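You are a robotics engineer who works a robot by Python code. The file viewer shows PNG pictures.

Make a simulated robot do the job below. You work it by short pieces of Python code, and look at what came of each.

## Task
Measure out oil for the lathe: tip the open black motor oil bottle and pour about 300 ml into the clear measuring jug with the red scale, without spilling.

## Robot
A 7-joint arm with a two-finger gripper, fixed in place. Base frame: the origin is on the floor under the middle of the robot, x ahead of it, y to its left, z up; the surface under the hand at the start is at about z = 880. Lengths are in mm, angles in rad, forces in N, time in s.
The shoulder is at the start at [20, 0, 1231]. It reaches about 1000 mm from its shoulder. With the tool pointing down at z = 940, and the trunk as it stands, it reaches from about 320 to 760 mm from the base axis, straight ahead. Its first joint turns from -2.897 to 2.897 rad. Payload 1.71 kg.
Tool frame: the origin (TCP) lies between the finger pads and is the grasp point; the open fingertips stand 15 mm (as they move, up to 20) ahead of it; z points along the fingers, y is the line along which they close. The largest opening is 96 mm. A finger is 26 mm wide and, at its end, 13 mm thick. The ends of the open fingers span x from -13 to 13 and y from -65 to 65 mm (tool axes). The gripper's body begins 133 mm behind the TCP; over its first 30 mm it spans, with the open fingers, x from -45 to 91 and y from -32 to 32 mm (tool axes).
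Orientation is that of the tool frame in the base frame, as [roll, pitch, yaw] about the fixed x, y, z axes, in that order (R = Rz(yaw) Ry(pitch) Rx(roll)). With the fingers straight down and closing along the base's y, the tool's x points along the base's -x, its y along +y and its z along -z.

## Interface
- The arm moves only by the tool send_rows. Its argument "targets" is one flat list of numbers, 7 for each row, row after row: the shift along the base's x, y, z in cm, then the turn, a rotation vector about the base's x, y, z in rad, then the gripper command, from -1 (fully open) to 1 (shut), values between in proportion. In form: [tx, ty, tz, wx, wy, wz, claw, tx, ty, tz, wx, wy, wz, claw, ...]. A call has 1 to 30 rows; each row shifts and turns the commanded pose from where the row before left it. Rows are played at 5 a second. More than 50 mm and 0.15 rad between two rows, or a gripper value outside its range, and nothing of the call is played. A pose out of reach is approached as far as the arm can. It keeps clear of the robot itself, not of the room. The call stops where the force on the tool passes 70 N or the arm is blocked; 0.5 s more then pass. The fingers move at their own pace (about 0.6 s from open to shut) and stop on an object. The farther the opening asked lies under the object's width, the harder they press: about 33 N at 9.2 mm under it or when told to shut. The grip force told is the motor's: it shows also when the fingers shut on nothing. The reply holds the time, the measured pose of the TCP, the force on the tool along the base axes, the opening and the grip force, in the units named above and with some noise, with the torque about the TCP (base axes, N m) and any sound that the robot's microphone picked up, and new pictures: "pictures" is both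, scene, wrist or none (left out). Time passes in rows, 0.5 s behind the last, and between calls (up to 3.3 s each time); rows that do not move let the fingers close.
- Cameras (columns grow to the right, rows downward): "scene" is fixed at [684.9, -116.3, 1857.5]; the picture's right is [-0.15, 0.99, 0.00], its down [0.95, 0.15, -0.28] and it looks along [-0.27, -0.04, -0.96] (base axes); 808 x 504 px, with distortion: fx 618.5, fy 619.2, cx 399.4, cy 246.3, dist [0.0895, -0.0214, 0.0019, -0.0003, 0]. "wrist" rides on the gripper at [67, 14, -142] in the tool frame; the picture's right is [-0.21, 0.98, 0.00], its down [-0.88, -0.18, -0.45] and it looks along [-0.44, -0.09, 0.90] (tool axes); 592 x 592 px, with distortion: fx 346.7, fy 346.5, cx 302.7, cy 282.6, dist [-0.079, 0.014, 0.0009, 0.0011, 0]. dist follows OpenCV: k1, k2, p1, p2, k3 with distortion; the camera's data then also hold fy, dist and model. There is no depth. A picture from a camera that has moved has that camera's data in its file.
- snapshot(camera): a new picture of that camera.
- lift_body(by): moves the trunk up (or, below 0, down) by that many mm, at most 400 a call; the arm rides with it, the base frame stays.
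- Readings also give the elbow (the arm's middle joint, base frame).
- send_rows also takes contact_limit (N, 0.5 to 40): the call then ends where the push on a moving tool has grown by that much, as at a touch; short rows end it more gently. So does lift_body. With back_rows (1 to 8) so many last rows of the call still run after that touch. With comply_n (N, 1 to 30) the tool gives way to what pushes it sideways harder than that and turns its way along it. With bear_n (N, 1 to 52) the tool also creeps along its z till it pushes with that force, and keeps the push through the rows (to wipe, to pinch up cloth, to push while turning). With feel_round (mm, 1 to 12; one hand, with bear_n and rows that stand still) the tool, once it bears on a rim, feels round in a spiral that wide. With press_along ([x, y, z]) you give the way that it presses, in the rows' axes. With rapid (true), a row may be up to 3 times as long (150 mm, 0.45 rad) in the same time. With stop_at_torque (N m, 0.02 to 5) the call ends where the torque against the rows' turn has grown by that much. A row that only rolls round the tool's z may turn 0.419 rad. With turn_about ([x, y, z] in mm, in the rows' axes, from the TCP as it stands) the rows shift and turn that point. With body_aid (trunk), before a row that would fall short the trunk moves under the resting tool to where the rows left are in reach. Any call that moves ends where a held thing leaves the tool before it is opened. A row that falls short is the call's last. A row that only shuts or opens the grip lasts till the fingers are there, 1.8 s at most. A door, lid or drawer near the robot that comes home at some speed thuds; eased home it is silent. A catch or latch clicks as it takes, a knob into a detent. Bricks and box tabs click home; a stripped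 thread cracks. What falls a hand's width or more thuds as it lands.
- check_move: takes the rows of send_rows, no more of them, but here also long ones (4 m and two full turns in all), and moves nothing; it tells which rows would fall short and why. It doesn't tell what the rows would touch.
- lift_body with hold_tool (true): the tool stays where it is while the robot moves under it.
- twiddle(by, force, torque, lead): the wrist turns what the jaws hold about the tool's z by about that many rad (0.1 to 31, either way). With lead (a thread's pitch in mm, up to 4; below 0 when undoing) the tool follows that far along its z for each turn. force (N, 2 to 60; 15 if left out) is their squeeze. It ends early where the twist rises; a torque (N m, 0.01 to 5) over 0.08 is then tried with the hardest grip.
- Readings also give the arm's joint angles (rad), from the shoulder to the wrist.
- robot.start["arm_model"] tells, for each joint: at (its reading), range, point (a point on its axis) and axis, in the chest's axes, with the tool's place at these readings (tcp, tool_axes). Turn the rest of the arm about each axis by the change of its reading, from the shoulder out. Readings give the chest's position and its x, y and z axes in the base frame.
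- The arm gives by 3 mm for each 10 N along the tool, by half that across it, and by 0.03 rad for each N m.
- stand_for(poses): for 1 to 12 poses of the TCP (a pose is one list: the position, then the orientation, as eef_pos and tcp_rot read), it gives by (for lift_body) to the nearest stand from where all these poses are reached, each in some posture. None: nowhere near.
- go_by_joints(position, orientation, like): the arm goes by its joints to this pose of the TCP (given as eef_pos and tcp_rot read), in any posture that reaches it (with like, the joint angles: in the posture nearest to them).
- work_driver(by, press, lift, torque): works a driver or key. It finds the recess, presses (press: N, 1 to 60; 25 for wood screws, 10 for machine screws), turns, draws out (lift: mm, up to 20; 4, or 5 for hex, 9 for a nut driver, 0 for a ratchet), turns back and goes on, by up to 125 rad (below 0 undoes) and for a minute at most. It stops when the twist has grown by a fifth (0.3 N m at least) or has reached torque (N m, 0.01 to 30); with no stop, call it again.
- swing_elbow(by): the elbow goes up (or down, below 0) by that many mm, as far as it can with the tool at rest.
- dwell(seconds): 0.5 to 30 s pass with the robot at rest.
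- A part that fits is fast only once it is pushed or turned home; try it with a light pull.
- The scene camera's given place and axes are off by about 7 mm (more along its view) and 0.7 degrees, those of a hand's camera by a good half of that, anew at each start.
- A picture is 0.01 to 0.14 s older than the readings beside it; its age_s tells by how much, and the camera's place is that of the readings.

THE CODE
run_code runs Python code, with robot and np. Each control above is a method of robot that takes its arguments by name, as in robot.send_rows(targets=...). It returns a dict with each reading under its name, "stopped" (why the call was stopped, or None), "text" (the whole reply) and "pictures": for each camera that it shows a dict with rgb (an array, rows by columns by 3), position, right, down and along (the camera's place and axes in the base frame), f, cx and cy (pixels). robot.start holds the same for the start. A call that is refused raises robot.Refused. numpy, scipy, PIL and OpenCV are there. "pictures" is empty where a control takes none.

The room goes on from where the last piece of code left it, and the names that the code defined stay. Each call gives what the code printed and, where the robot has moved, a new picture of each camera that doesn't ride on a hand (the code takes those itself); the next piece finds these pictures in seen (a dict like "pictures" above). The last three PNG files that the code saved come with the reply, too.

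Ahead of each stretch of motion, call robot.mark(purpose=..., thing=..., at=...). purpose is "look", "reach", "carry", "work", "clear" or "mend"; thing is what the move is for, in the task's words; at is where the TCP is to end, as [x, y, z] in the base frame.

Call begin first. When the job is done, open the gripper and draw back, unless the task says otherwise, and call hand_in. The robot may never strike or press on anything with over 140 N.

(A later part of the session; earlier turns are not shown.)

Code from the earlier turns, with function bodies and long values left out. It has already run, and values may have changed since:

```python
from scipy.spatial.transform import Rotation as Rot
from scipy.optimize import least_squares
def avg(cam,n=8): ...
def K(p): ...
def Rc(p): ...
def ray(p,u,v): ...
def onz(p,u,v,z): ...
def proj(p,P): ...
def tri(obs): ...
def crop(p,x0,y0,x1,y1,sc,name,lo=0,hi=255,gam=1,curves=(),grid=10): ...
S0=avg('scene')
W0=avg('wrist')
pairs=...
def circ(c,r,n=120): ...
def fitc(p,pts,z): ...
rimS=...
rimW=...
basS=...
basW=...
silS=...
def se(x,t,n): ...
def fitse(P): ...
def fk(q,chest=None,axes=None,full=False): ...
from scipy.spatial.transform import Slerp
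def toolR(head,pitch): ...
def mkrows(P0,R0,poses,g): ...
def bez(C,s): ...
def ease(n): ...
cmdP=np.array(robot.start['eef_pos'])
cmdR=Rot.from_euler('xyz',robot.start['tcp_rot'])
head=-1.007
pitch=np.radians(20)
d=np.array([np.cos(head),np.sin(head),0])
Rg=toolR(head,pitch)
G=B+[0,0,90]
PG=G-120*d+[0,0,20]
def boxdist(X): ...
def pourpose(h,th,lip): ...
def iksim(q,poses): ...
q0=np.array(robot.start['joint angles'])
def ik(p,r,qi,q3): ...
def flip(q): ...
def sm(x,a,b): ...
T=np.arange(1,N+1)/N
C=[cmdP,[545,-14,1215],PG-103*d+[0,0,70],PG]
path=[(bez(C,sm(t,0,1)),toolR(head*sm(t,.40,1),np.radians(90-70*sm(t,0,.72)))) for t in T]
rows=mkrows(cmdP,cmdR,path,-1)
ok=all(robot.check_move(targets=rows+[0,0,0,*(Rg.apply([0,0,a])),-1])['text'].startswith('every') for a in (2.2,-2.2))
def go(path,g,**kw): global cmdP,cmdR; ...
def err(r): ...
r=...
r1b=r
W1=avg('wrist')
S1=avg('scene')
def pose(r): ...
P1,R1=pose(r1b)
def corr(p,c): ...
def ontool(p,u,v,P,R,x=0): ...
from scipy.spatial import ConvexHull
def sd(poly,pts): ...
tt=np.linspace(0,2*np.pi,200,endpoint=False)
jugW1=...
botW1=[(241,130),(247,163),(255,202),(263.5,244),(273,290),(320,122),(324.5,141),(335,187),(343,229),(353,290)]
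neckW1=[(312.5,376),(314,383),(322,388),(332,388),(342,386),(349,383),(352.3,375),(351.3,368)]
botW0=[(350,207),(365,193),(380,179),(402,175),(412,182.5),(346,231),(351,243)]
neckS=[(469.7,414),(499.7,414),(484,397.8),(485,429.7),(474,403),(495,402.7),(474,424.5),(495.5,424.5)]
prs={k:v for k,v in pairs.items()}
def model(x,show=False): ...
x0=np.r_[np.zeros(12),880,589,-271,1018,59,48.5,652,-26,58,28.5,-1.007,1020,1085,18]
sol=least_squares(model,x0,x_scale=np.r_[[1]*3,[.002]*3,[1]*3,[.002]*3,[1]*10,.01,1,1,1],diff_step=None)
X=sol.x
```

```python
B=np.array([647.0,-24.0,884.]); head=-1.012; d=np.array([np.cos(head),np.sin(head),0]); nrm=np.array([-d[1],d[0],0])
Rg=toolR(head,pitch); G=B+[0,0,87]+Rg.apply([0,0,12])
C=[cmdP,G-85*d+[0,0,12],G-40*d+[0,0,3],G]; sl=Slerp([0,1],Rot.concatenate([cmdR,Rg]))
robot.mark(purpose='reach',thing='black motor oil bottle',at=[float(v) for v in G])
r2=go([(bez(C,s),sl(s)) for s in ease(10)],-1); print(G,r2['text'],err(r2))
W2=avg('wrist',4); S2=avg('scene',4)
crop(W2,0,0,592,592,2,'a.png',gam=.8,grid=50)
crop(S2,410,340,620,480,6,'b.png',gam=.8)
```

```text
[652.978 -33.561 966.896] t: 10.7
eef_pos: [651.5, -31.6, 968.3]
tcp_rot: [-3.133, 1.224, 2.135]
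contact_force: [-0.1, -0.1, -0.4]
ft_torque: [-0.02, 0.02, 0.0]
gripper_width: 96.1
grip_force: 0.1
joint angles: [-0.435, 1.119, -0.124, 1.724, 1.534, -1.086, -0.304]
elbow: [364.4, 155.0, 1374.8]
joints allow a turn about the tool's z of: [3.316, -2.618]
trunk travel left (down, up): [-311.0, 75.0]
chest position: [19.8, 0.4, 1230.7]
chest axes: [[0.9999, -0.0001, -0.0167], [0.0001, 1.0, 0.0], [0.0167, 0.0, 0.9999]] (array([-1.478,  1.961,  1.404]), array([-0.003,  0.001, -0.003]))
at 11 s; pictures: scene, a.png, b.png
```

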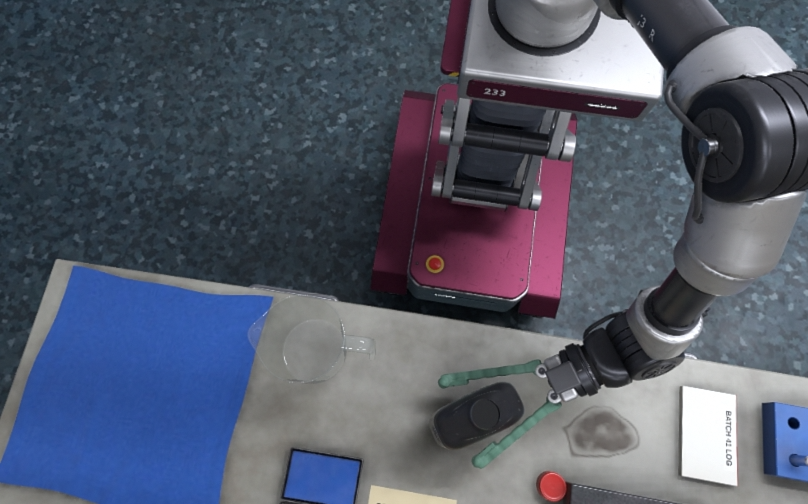

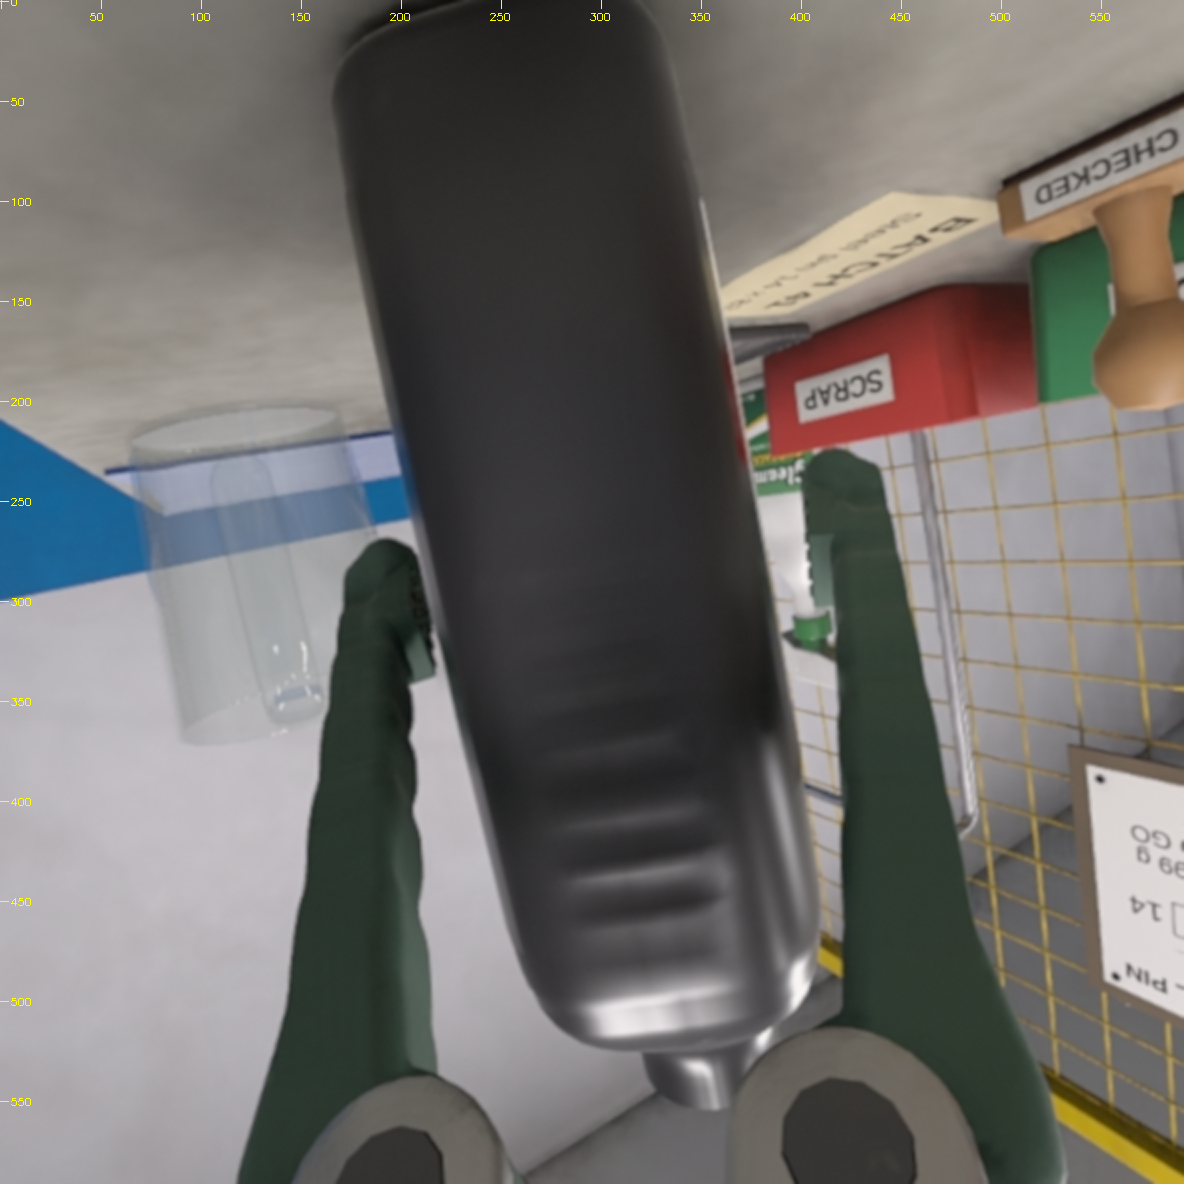

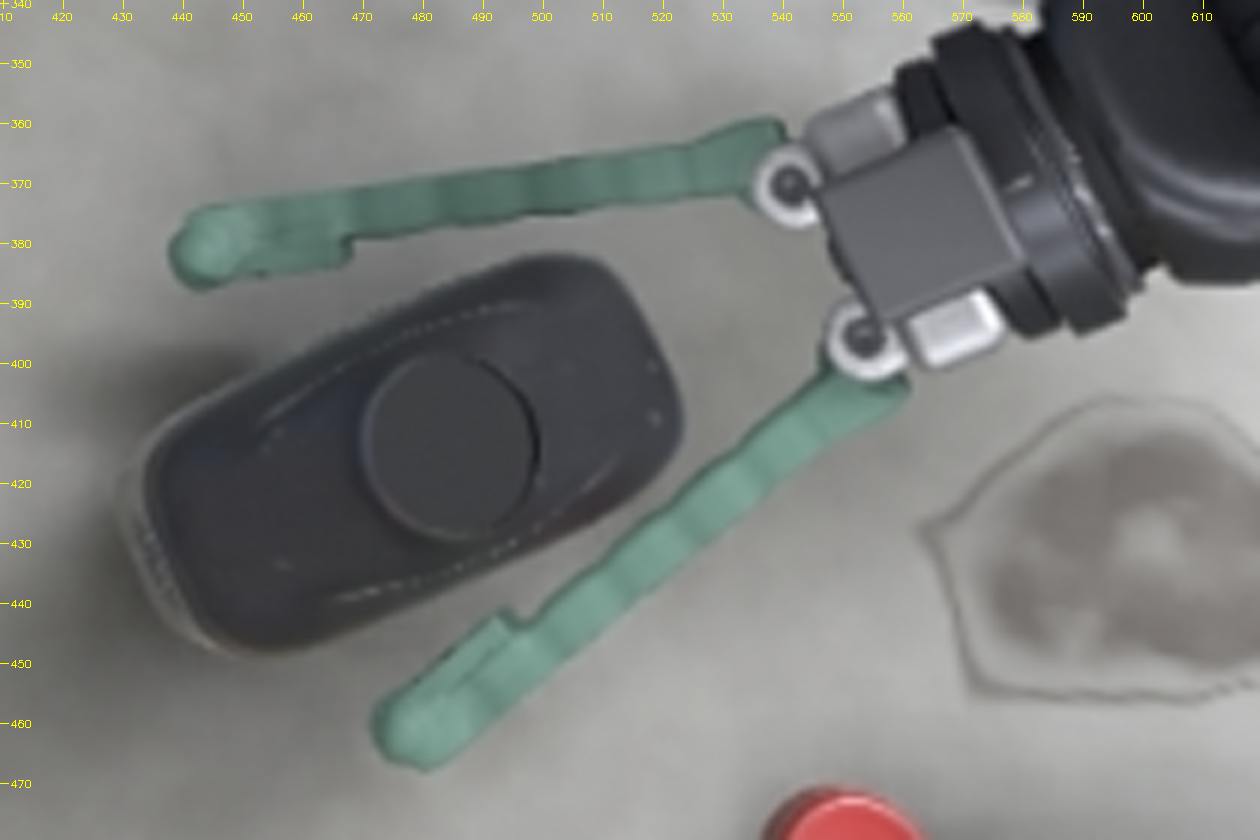

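```python
r3=go([(cmdP,cmdR)]*6,[-.65,-.35,-.2,-.05,.3,1]); print(r3['text'],err(r3))
W3=avg('wrist',4); S3=avg('scene',4)
crop(W3,0,0,592,592,2,'a.png',gam=.8,grid=50)
crop(S3,410,340,620,480,6,'b.png',gam=.8)
crop(W2,55,190,205,385,7,'c.png',lo=60,hi=220)
```

```text
t: 12.7
eef_pos: [651.9, -31.5, 968.7]
tcp_rot: [-3.139, 1.221, 2.131]
contact_force: [1.4, 0.7, 0.4]
mean force: [1.04, 0.38, 0.11]
ft_torque: [-0.04, -0.03, -0.01]
gripper_width: 64.5
grip_force: 32.4
joint angles: [-0.435, 1.117, -0.126, 1.723, 1.534, -1.086, -0.302]
elbow: [366.8, 153.6, 1372.5]
joints allow a turn about the tool's z of: [3.316, -2.618]
trunk travel left (down, up): [-311.0, 75.0]
chest position: [19.9, 0.5, 1230.7]
chest axes: [[0.9999, -0.0001, -0.0168], [0.0001, 1.0, -0.0001], [0.0168, 0.0001, 0.9999]] (array([-1.078,  2.061,  1.804]), array([ 0.   ,  0.001, -0.001]))
at 13 s; pictures: scene, a.png, b.png, c.png
```

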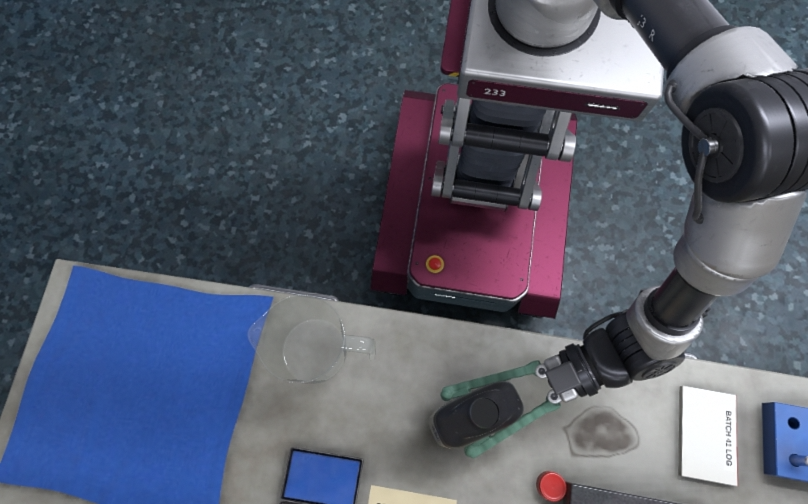

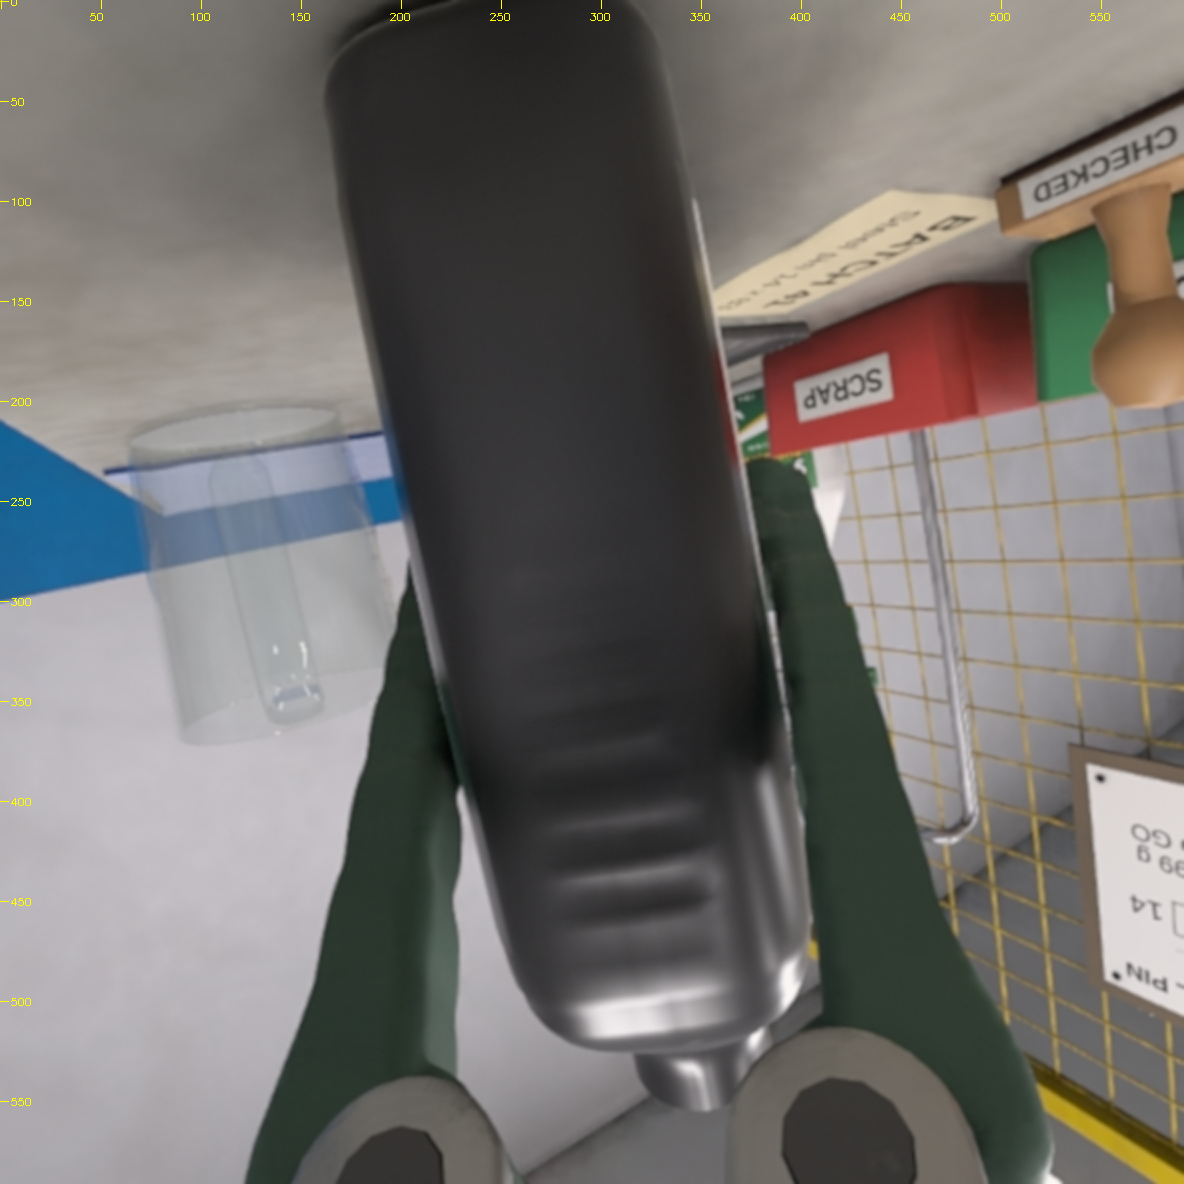

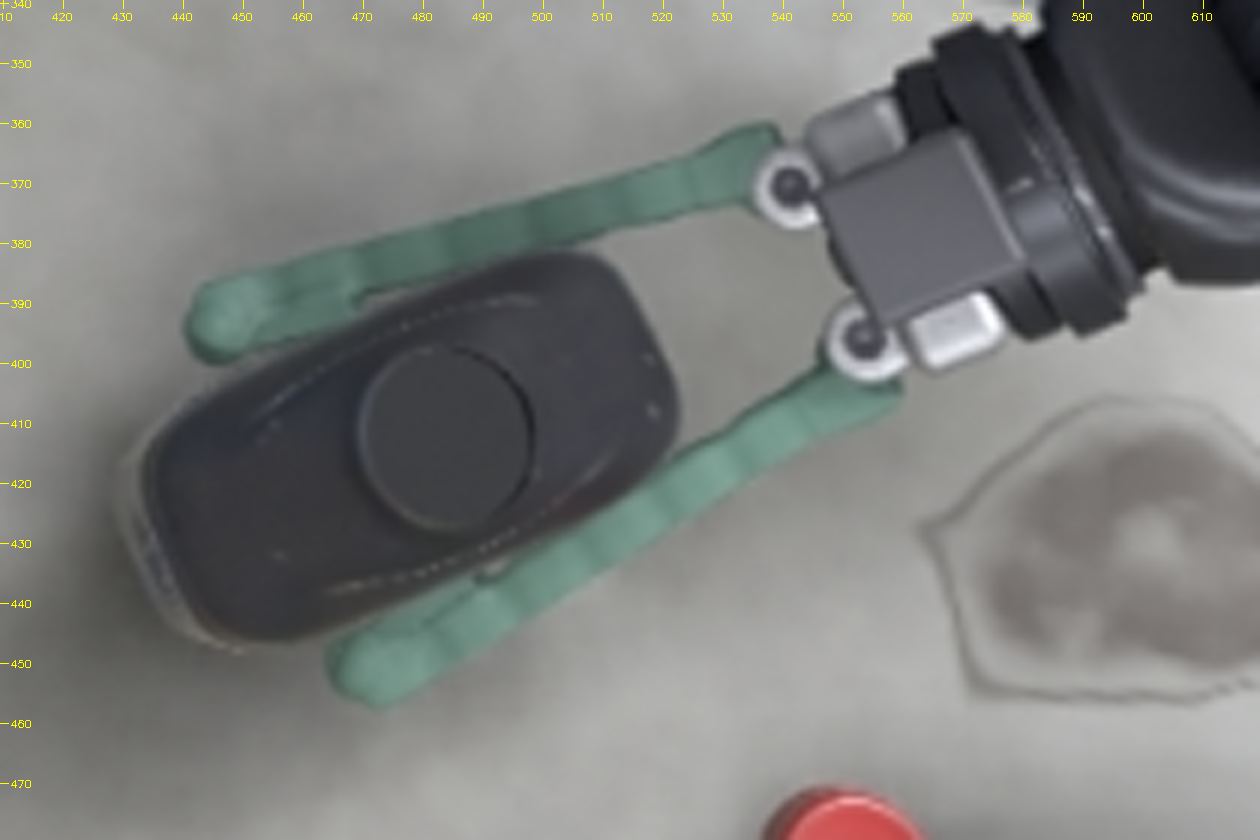

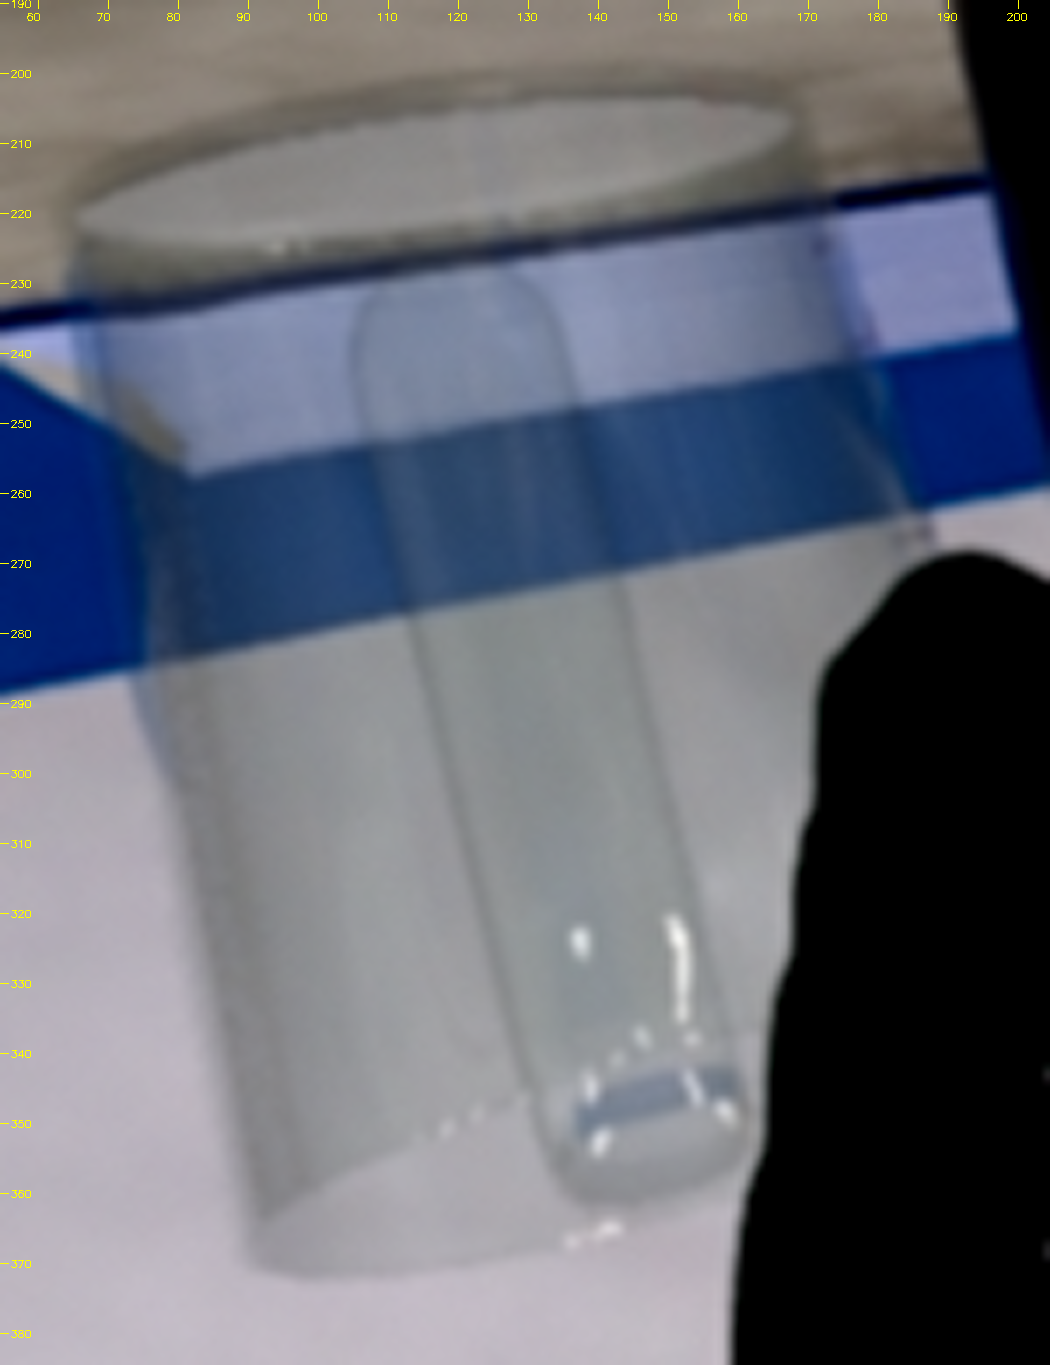

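```python
Gcmd=cmdP.copy(); P3,R3=pose(r3)
J=np.array([584.7,-269.9,1024.])
robot.mark(purpose='carry',thing='black motor oil bottle',at=[625.,-130.,1020.])
r4=go([(Gcmd+[0,0,40*s],Rg) for s in ease(7)],1); print(r4['text'],err(r4))
r4b=robot.dwell(seconds=2); print(r4b['text'])
W4=avg('wrist',4); S4=avg('scene',4)
crop(W4,0,0,592,592,2,'a.png',gam=.8,grid=50)
crop(S4,410,340,620,480,6,'b.png',gam=.8)
```

```text
t: 14.6
eef_pos: [651.2, -30.5, 1007.0]
tcp_rot: [-3.137, 1.223, 2.133]
contact_force: [0.1, 0.0, -6.5]
ft_torque: [-0.09, -0.02, 0.0]
gripper_width: 64.5
grip_force: 32.4
joint angles: [-0.436, 1.028, -0.126, 1.768, 1.546, -1.087, -0.351]
elbow: [353.1, 145.8, 1408.2]
joints allow a turn about the tool's z of: [3.316, -2.618]
trunk travel left (down, up): [-311.0, 75.0]
chest position: [21.3, -0.2, 1231.3]
chest axes: [[0.9999, -0.0001, -0.0172], [0.0001, 1.0, 0.0], [0.0172, 0.0, 0.9999]] (array([-1.778,  3.061,  0.104]), array([-0.002,  0.001, -0.001]))
t: 16.6
eef_pos: [651.3, -30.2, 1006.9]
tcp_rot: [-3.137, 1.224, 2.133]
contact_force: [0.0, -0.3, -6.7]
mean force: [-0.08, -0.01, -6.94]
ft_torque: [-0.09, -0.03, 0.0]
gripper_width: 64.5
grip_force: 32.8
joint angles: [-0.436, 1.028, -0.126, 1.768, 1.548, -1.087, -0.351]
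elbow: [353.1, 145.8, 1408.2]
trunk travel left (down, up): [-311.0, 75.0]
chest position: [21.3, -0.2, 1231.3]
chest axes: [[0.9999, -0.0001, -0.0172], [0.0001, 1.0, 0.0], [0.0172, 0.0, 0.9999]]
at 17 s; pictures: scene, a.png, b.png
```

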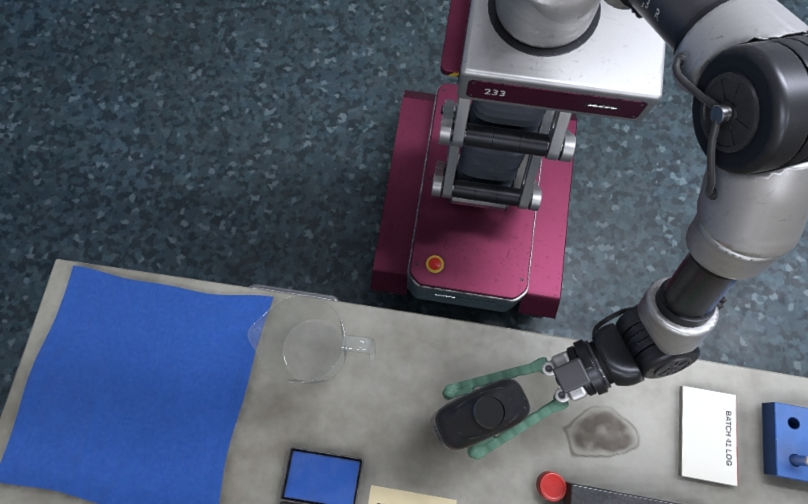

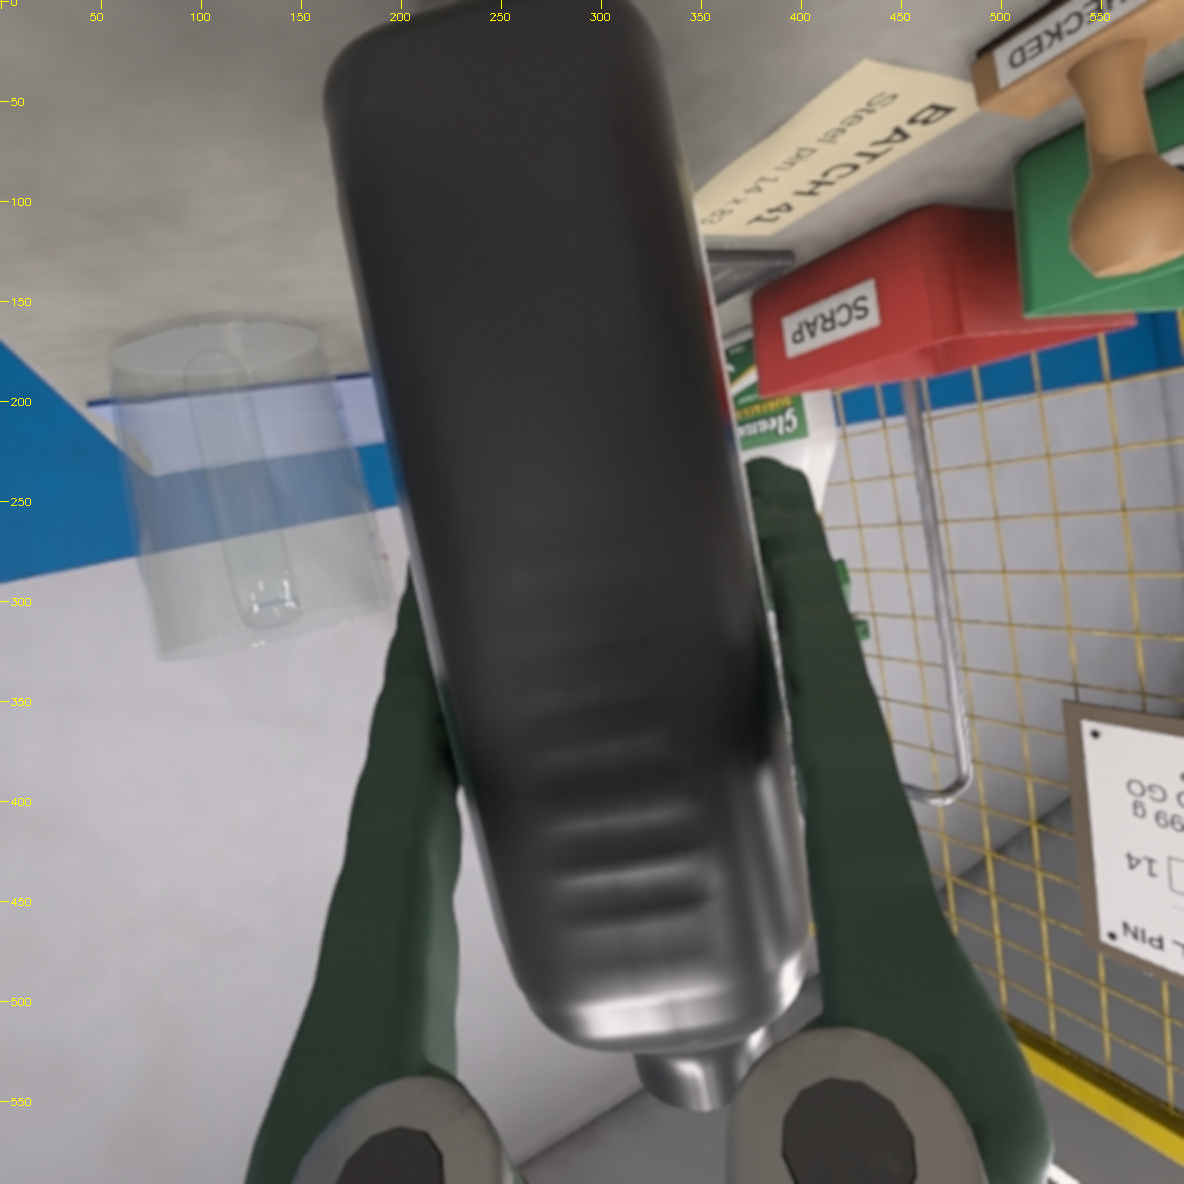

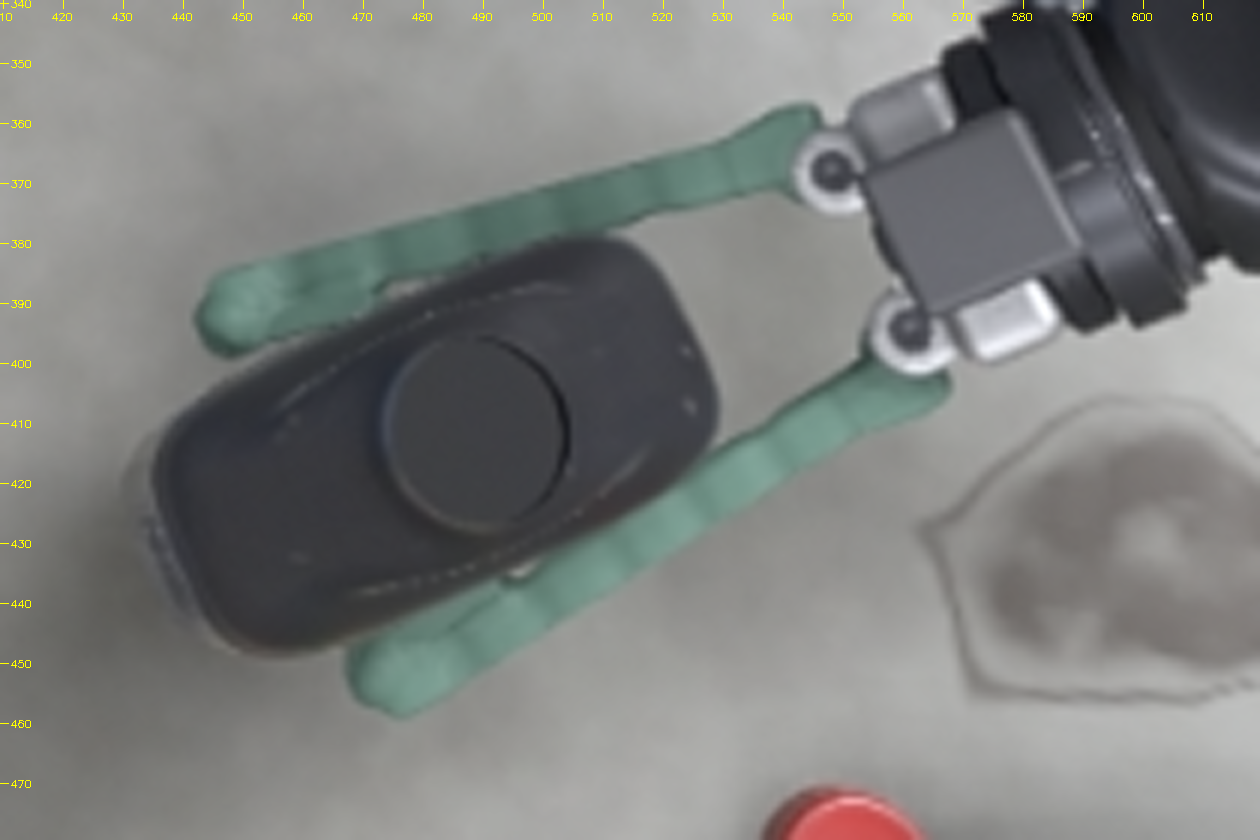

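```python
cw,cs=X[:6],X[6:12]
# bottle frame (a: long axis, n: flat normal, h: up) in tool frame
Bc=B-1.2*nrm; RB=Rot.from_euler('z',head)
T_R=R3.inv()*RB; T_p=R3.inv().apply(Bc-P3)
prof=np.array([[0,55,26.5],[6,57.3,28.5],[143,57.3,28.5],[155,53,27.5],[165,44,25.5],[178,29,22],[190,18,17.5],[193,17,17],[205.3,17,17]])
def section(h,n=48,off=0):
    a=np.interp(h,prof[:,0],prof[:,1])-off;b=np.interp(h,prof[:,0],prof[:,2])-off;e=np.interp(h,[143,190],[3.9,2])
    return np.c_[se([0,0,a,b,0],np.linspace(0,2*np.pi,n,endpoint=False),e),np.full(n,h)]
surf=np.vstack([section(h,96) for h in np.linspace(0,205.3,70)])
g=np.stack(np.meshgrid(np.arange(-57,58,2.),np.arange(-28.5,29,1.),np.arange(2,205,2.),indexing='ij'),-1).reshape(-1,3)
a=np.interp(g[:,2],prof[:,0],prof[:,1])-1;b=np.interp(g[:,2],prof[:,0],prof[:,2])-1;e=np.interp(g[:,2],[143,190],[3.9,2])
vox=g[np.abs(g[:,0]/a)**e+np.abs(g[:,1]/b)**e<1]
print('cap',len(vox)*4e-3)
def keep(th): return np.sum((vox[:,1]+16)*np.sin(th)+(vox[:,2]-205.3)*np.cos(th)<0)*4e-3
print({t:round(keep(np.radians(t))) for t in (45,55,60,65,68,70,72,74,76,78,80,82,84,86,90)})
LIP=np.array([0,-17,205.3])
def bpose(h,th,lip):
    Rb=Rot.from_euler('z',h)*Rot.from_euler('x',th); pb=np.array(lip)-Rb.apply(LIP); return pb,Rb
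def b2tool(pb,Rb):
    R=Rb*T_R.inv(); return pb-R.apply(T_p),R
def tool2b(P,R): return P+R.apply(T_p),R*T_R
s0=corr(S0,cs)
print('handle',tri([(s0,372,345),(corr(W0,cw),264,200),(corr(W2,cw),149,349)]),[onz(s0,u,v,1016) for u,v in((346,335),(346,350),(375,339),(375,354))])
jugpts=np.vstack([circ([J[0],J[1],z],np.interp(z,[884,1024],[49,59])) for z in np.linspace(884,1024.5,20)]+[np.array([[x,y,z] for x in np.linspace(568,594,8) for y in np.linspace(-212,-165,20) for z in (1018,1000,980,960,940,920)])])
from scipy.spatial import cKDTree
kd=cKDTree(jugpts)
gp=np.array([[x,y,z] for x in(-13,0,13) for y in(-48,48) for z in np.linspace(20,-120,20)]+[[x,y,z] for x in np.linspace(-45,91,10) for y in(-32,32) for z in (-133,-163)])
def clear(P,R):
    pb,Rb=tool2b(P,R); S=np.vstack([pb+Rb.apply(surf),P+R.apply(gp)]); return kd.query(S)[0].min(),S[:,2].min()-884
def oncone(p,u,v,far=True,rb=48.2,rt=57.9):
    o=np.array(p['position']);dd=ray(p,u,v);t=np.arange(50,1200,.05);Q=o+t[:,None]*dd
    f=np.hypot(Q[:,0]-J[0],Q[:,1]-J[1])-(rb+(rt-rb)*(Q[:,2]-886)/138);i=np.where(np.diff(np.sign(f))!=0)[0]
    return Q[i[-1 if far else 0]] if len(i) else None
ticks=np.array([oncone(corr(W0,cw),u,v) for u,v in((222,237),(218.5,245),(215,253),(211,261),(204,247),(202,256),(196,264))]); print(ticks,np.degrees(np.arctan2(ticks[:,1]-J[1],ticks[:,0]-J[0])))
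for h in (0,-.3,-.6):
    n=np.array([-np.sin(h),np.cos(h),0]); out=[]
    for t in (30,45,55,65,72,80,86):
        for z in range(15,150,2):
            c=clear(*b2tool(*bpose(h,np.radians(t),J+n*20+[0,0,z])))
            if c[0]>12: break
        out.append((t,z))
    print(h,out)
def camat(P,R):
    q=dict(W3); Rrel=(R*R3.inv()); q['position']=P+Rrel.apply(np.array(W3['position'])-P3)
    for k in('right','down','along'): q[k]=Rrel.apply(W3[k])
    return corr(q,cw)
for i,h in enumerate((0,-.3,-.6)):
    n=np.array([-np.sin(h),np.cos(h),0]); q=camat(*b2tool(*bpose(h,np.radians(80),J+n*20+[0,0,32])))
    crop(q,0,250,342,592,2,'abc'[i]+'.png',curves=[(circ(J,58),(255,255,0)),(circ([*J[:2],887],48),(255,255,0)),(circ([*J[:2],928],50),(255,128,0)),(np.linspace(ticks[0],ticks[3],40),(255,0,0))],grid=50)
```

```text
cap 978.768
{45: 961, 55: 939, 60: 916, 65: 883, 68: 855, 70: 831, 72: 801, 74: 764, 76: 715, 78: 651, 80: 572, 82: 490, 84: 410, 86: 330, 90: 172}
handle (array([ 579.845, -174.086, 1005.421]), [np.float64(1.680779013231293), np.float64(1.3568021914429464), np.float64(2.693456294522606)]) [array([ 571.612, -211.023, 1016.   ]), array([ 591.316, -207.462, 1016.   ]), array([ 571.08 , -171.388, 1016.   ]), array([ 590.751, -168.129, 1016.   ])]
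[[ 634.898 -261.579  924.19 ]
 [ 636.929 -261.133  953.849]
 [ 638.776 -260.757  980.637]
 [ 640.554 -261.322 1004.294]
 [ 635.822 -283.215  951.915]
 [ 638.79  -279.323  981.436]
 [ 640.016 -281.698 1005.073]] [  9.412   9.529   9.597   8.732 -14.599  -9.882 -12.04 ]
0 [(30, 149), (45, 123), (55, 105), (65, 81), (72, 67), (80, 51), (86, 37)]
-0.3 [(30, 149), (45, 117), (55, 101), (65, 79), (72, 65), (80, 51), (86, 39)]
-0.6 [(30, 149), (45, 109), (55, 95), (65, 73), (72, 61), (80, 49), (86, 37)]
at 17 s; pictures: a.png, b.png, c.png
```

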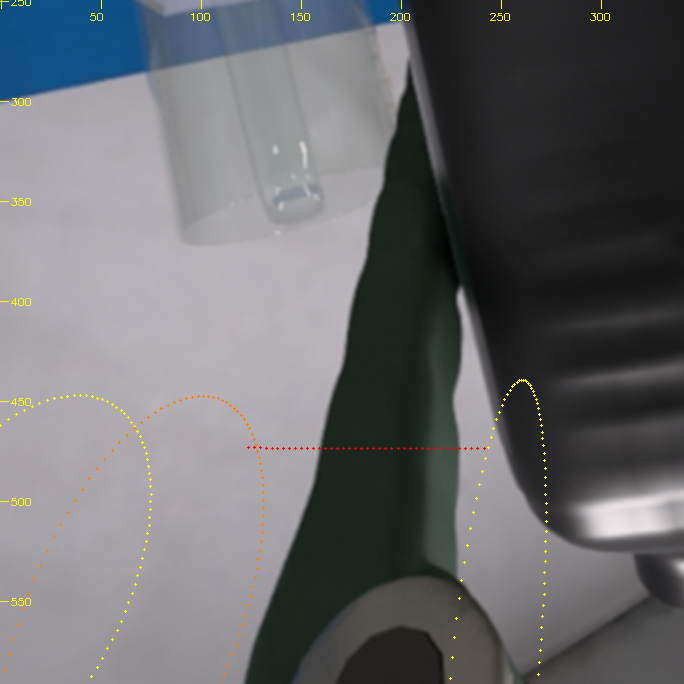

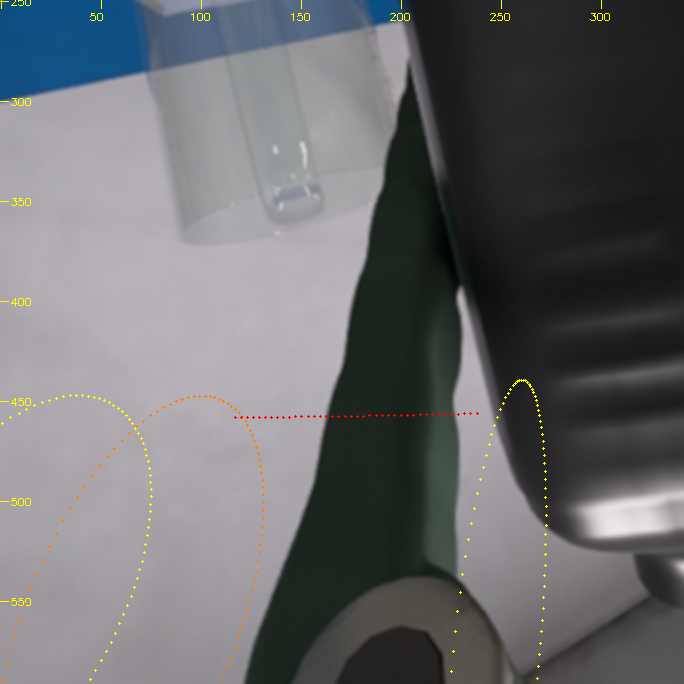

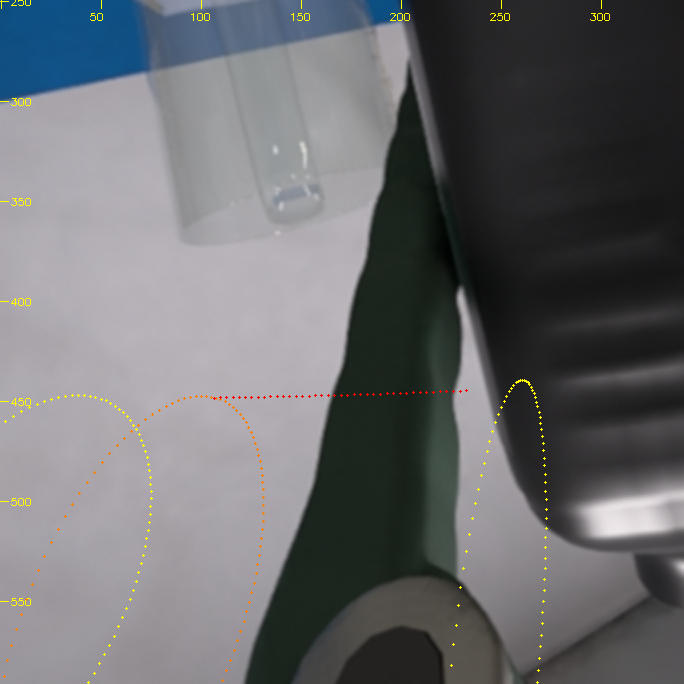

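```python
gp=np.array([[x,s*np.interp(z,[-120,-25,20],[31,43,49]),z] for x in(-13,0,13) for s in(-1,1) for z in np.linspace(20,-120,20)]+[[x,y,z] for x in np.linspace(-45,91,10) for y in(-32,32) for z in (-133,-163)])
def clear2(P,R):
    pb,Rb=tool2b(P,R); a=pb+Rb.apply(surf); b=P+R.apply(gp); return np.round([kd.query(a)[0].min(),kd.query(b)[0].min(),min(a[:,2].min(),b[:,2].min())-884])
hp=-0.25; npour=np.array([-np.sin(hp),np.cos(hp),0])
for o in (20,25):
  for t,z in ((45,100),(55,75),(65,55),(72,44),(80,33),(86,26)):
    P,R=b2tool(*bpose(hp,np.radians(t),J+npour*o+[0,0,z])); print(o,t,z,clear2(P,R),P)
print(T_p,T_R.as_matrix())
```

```text
20 45 100 [ 5.  1. 88.] [ 622.64  -157.52  1051.718]
20 55 75 [ 7.  2. 89.] [ 625.376 -146.805 1044.881]
20 65 55 [  9.   1. 100.] [ 627.29  -139.309 1044.689]
20 72 44 [ 11.   2. 111.] [ 628.108 -136.103 1048.211]
20 80 33 [ 13.   7. 119.] [ 628.5   -134.57  1054.157]
20 86 26 [ 14.  10. 126.] [ 628.408 -134.929 1059.921]
25 45 100 [ 8.  1. 88.] [ 623.877 -152.676 1051.718]
25 55 75 [10.  1. 89.] [ 626.613 -141.961 1044.881]
25 65 55 [ 11.   1. 100.] [ 628.527 -134.465 1044.689]
25 72 44 [ 12.   6. 111.] [ 629.345 -131.259 1048.211]
25 80 33 [ 13.  11. 119.] [ 629.737 -129.725 1054.157]
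25 86 26 [ 15.  15. 126.] [ 629.645 -130.085 1059.921]
[82.641 -1.312 20.614] [[-0.343 -0.    -0.939]
 [ 0.001  1.    -0.001]
 [ 0.939 -0.001 -0.343]]
at 17 s; pictures: none, as the robot has not moved
```

```python
for h in (0.1,0,-.1):
  n=np.array([-np.sin(h),np.cos(h),0])
  for o in (24,28):
    out=[]
    for t in (45,55,65,72,76,80,86):
        for z in range(15,150,2):
            c=clear2(*b2tool(*bpose(h,np.radians(t),J+n*o+[0,0,z])))
            if min(c[:2])>=12: break
        out.append((t,z))
    print(h,o,out)
  seq=[b2tool(*bpose(hh,np.radians(t),J+n*o+[dx,0,z])) for hh,t,o,dx,z in((-.5,10,170,30,130),(h,45,40,0,110),(h,72,25,0,55),(h,85,25,0,33),(h,95,25,0,28))]
  print(robot.check_move(targets=mkrows(cmdP,cmdR,seq,1))['text']); print(iksim(r4b['joint angles'],seq).round(2))
```

```text
0.1 24 [(45, 127), (55, 101), (65, 75), (72, 59), (76, 49), (80, 33), (86, 23)]
0.1 28 [(45, 127), (55, 97), (65, 73), (72, 55), (76, 37), (80, 31), (86, 23)]
every row is in reach
[[-0.27  0.85 -0.2   2.3   0.52 -1.14  0.32]
 [ 0.41  0.86 -0.24  2.27 -0.94 -1.45  0.95]
 [ 0.53  0.95 -0.13  2.2  -1.05 -1.56  1.32]
 [ 0.59  0.99 -0.07  2.18 -1.08 -1.61  1.49]
 [ 0.63  0.98 -0.03  2.18 -1.1  -1.63  1.65]]
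0 24 [(45, 123), (55, 99), (65, 75), (72, 59), (76, 49), (80, 39), (86, 23)]
0 28 [(45, 121), (55, 97), (65, 73), (72, 55), (76, 37), (80, 31), (86, 23)]
every row is in reach
[[-0.26  0.85 -0.2   2.24  0.52 -1.1   0.29]
 [ 0.39  0.85 -0.19  2.29 -0.79 -1.42  0.93]
 [ 0.52  0.94 -0.07  2.23 -0.9  -1.53  1.28]
 [ 0.58  0.98 -0.01  2.21 -0.94 -1.58  1.45]
 [ 0.63  0.98  0.03  2.21 -0.96 -1.61  1.6 ]]
-0.1 24 [(45, 119), (55, 97), (65, 73), (72, 59), (76, 49), (80, 39), (86, 23)]
-0.1 28 [(45, 119), (55, 95), (65, 71), (72, 55), (76, 43), (80, 31), (86, 23)]
every row is in reach
[[-0.25  0.86 -0.2   2.19  0.53 -1.06  0.27]
 [ 0.36  0.84 -0.15  2.3  -0.63 -1.39  0.91]
 [ 0.51  0.94 -0.02  2.25 -0.75 -1.51  1.25]
 [ 0.57  0.98  0.04  2.23 -0.79 -1.56  1.41]
 [ 0.62  0.98  0.09  2.23 -0.82 -1.59  1.55]]
at 17 s; pictures: scene
```

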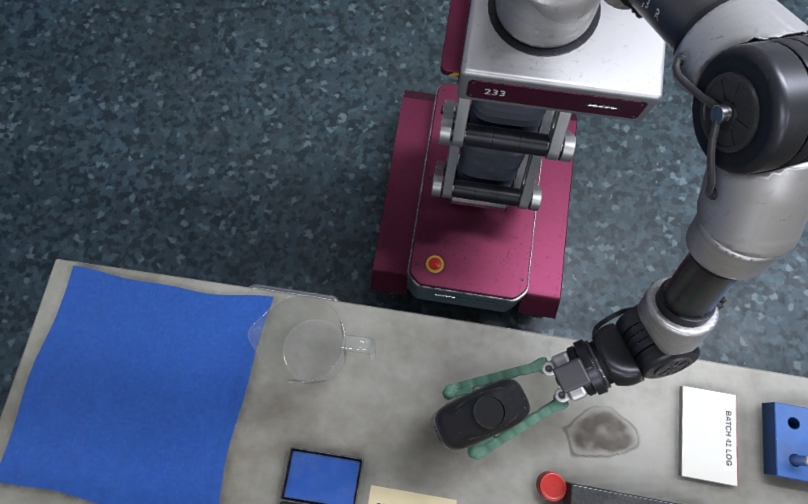

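```python
hp=0.0; npour=np.array([0,1.,0])
def lipat(t): return J+npour*np.interp(t,[45,60,95],[34,27,27])+[0,0,np.interp(t,[45,55,65,72,76,80,86,95],[121,97,73,57,48,40,31,27])]
def pp(t): return b2tool(*bpose(hp,np.radians(t),lipat(t)))
off0=np.array(r4b['eef_pos'])-cmdP
cmdP=np.array(r4b['eef_pos'])   # book-keeping from the measured pose
P45,R45=pp(45); N=26; T=np.arange(1,N+1)/N
C=[cmdP,cmdP+[-15,-15,30],P45+[10,45,0],P45]
path=[(bez(C,sm(t,0,1)),Rot.from_euler('z',head*(1-sm(t,0,.9)))*Rot.from_euler('x',np.radians(45)*sm(t,.3,1))*T_R.inv()) for t in T]
cl=np.array([clear2(*p) for p in path]); print(cl.min(0),P45)
A=np.reshape(mkrows(cmdP,cmdR,path,1),(-1,7)); print(np.linalg.norm(A[:,:3],axis=1).max(),np.linalg.norm(A[:,3:6],axis=1).max())
ck=robot.check_move(targets=mkrows(cmdP,cmdR,path+[pp(70),pp(95)],1))['text']; print(ck)
if cl.min()>=11 and ck.startswith('every'):
    robot.mark(purpose='carry',thing='black motor oil bottle',at=[float(v) for v in P45])
    r5=go(path,1); print(r5['text'],err(r5))
    r5b=robot.dwell(seconds=2); print(r5b['mean force'],r5b['eef_pos'],r5b['ft_torque'])
    W5=avg('wrist',8); S5=avg('scene',4)
    crop(W5,0,0,592,592,2,'a.png',gam=.8,grid=50)
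    crop(W5,0,340,260,592,5,'c.png',lo=40,hi=220)
    pb,Rb=tool2b(*pose(r5b))
    crop(corr(S5,cs),230,250,480,420,5,'b.png',curves=[(circ(J,58),(255,255,0)),(pb+Rb.apply(section(205.3)),(255,0,0))])
```

```text
[28. 12. 39.] [ 593.657 -137.627 1072.718]
0.8916481857180399 0.0857539730910525
every row is in reach
t: 22.1
eef_pos: [593.6, -138.6, 1072.4]
tcp_rot: [1.904, 0.724, 2.045]
contact_force: [-0.3, 0.2, -7.2]
ft_torque: [-0.12, -0.08, 0.02]
gripper_width: 64.5
grip_force: 32.7
joint angles: [0.412, 0.831, -0.185, 2.286, -0.806, -1.414, 0.935]
elbow: [313.7, -137.8, 1475.2]
joints allow a turn about the tool's z of: [4.712, -5.061]
trunk travel left (down, up): [-311.0, 75.0]
chest position: [21.1, -0.3, 1231.3]
chest axes: [[0.9999, 0.0, -0.017], [0.0, 1.0, 0.0001], [0.017, -0.0001, 0.9999]] (array([-0.057, -0.973, -0.318]), array([ 0.002,  0.002, -0.003]))
[-0.23, -0.04, -7.01] [593.8, -138.6, 1072.3] [-0.13, -0.11, -0.02]
at 24 s; pictures: scene, a.png, c.png, b.png
```

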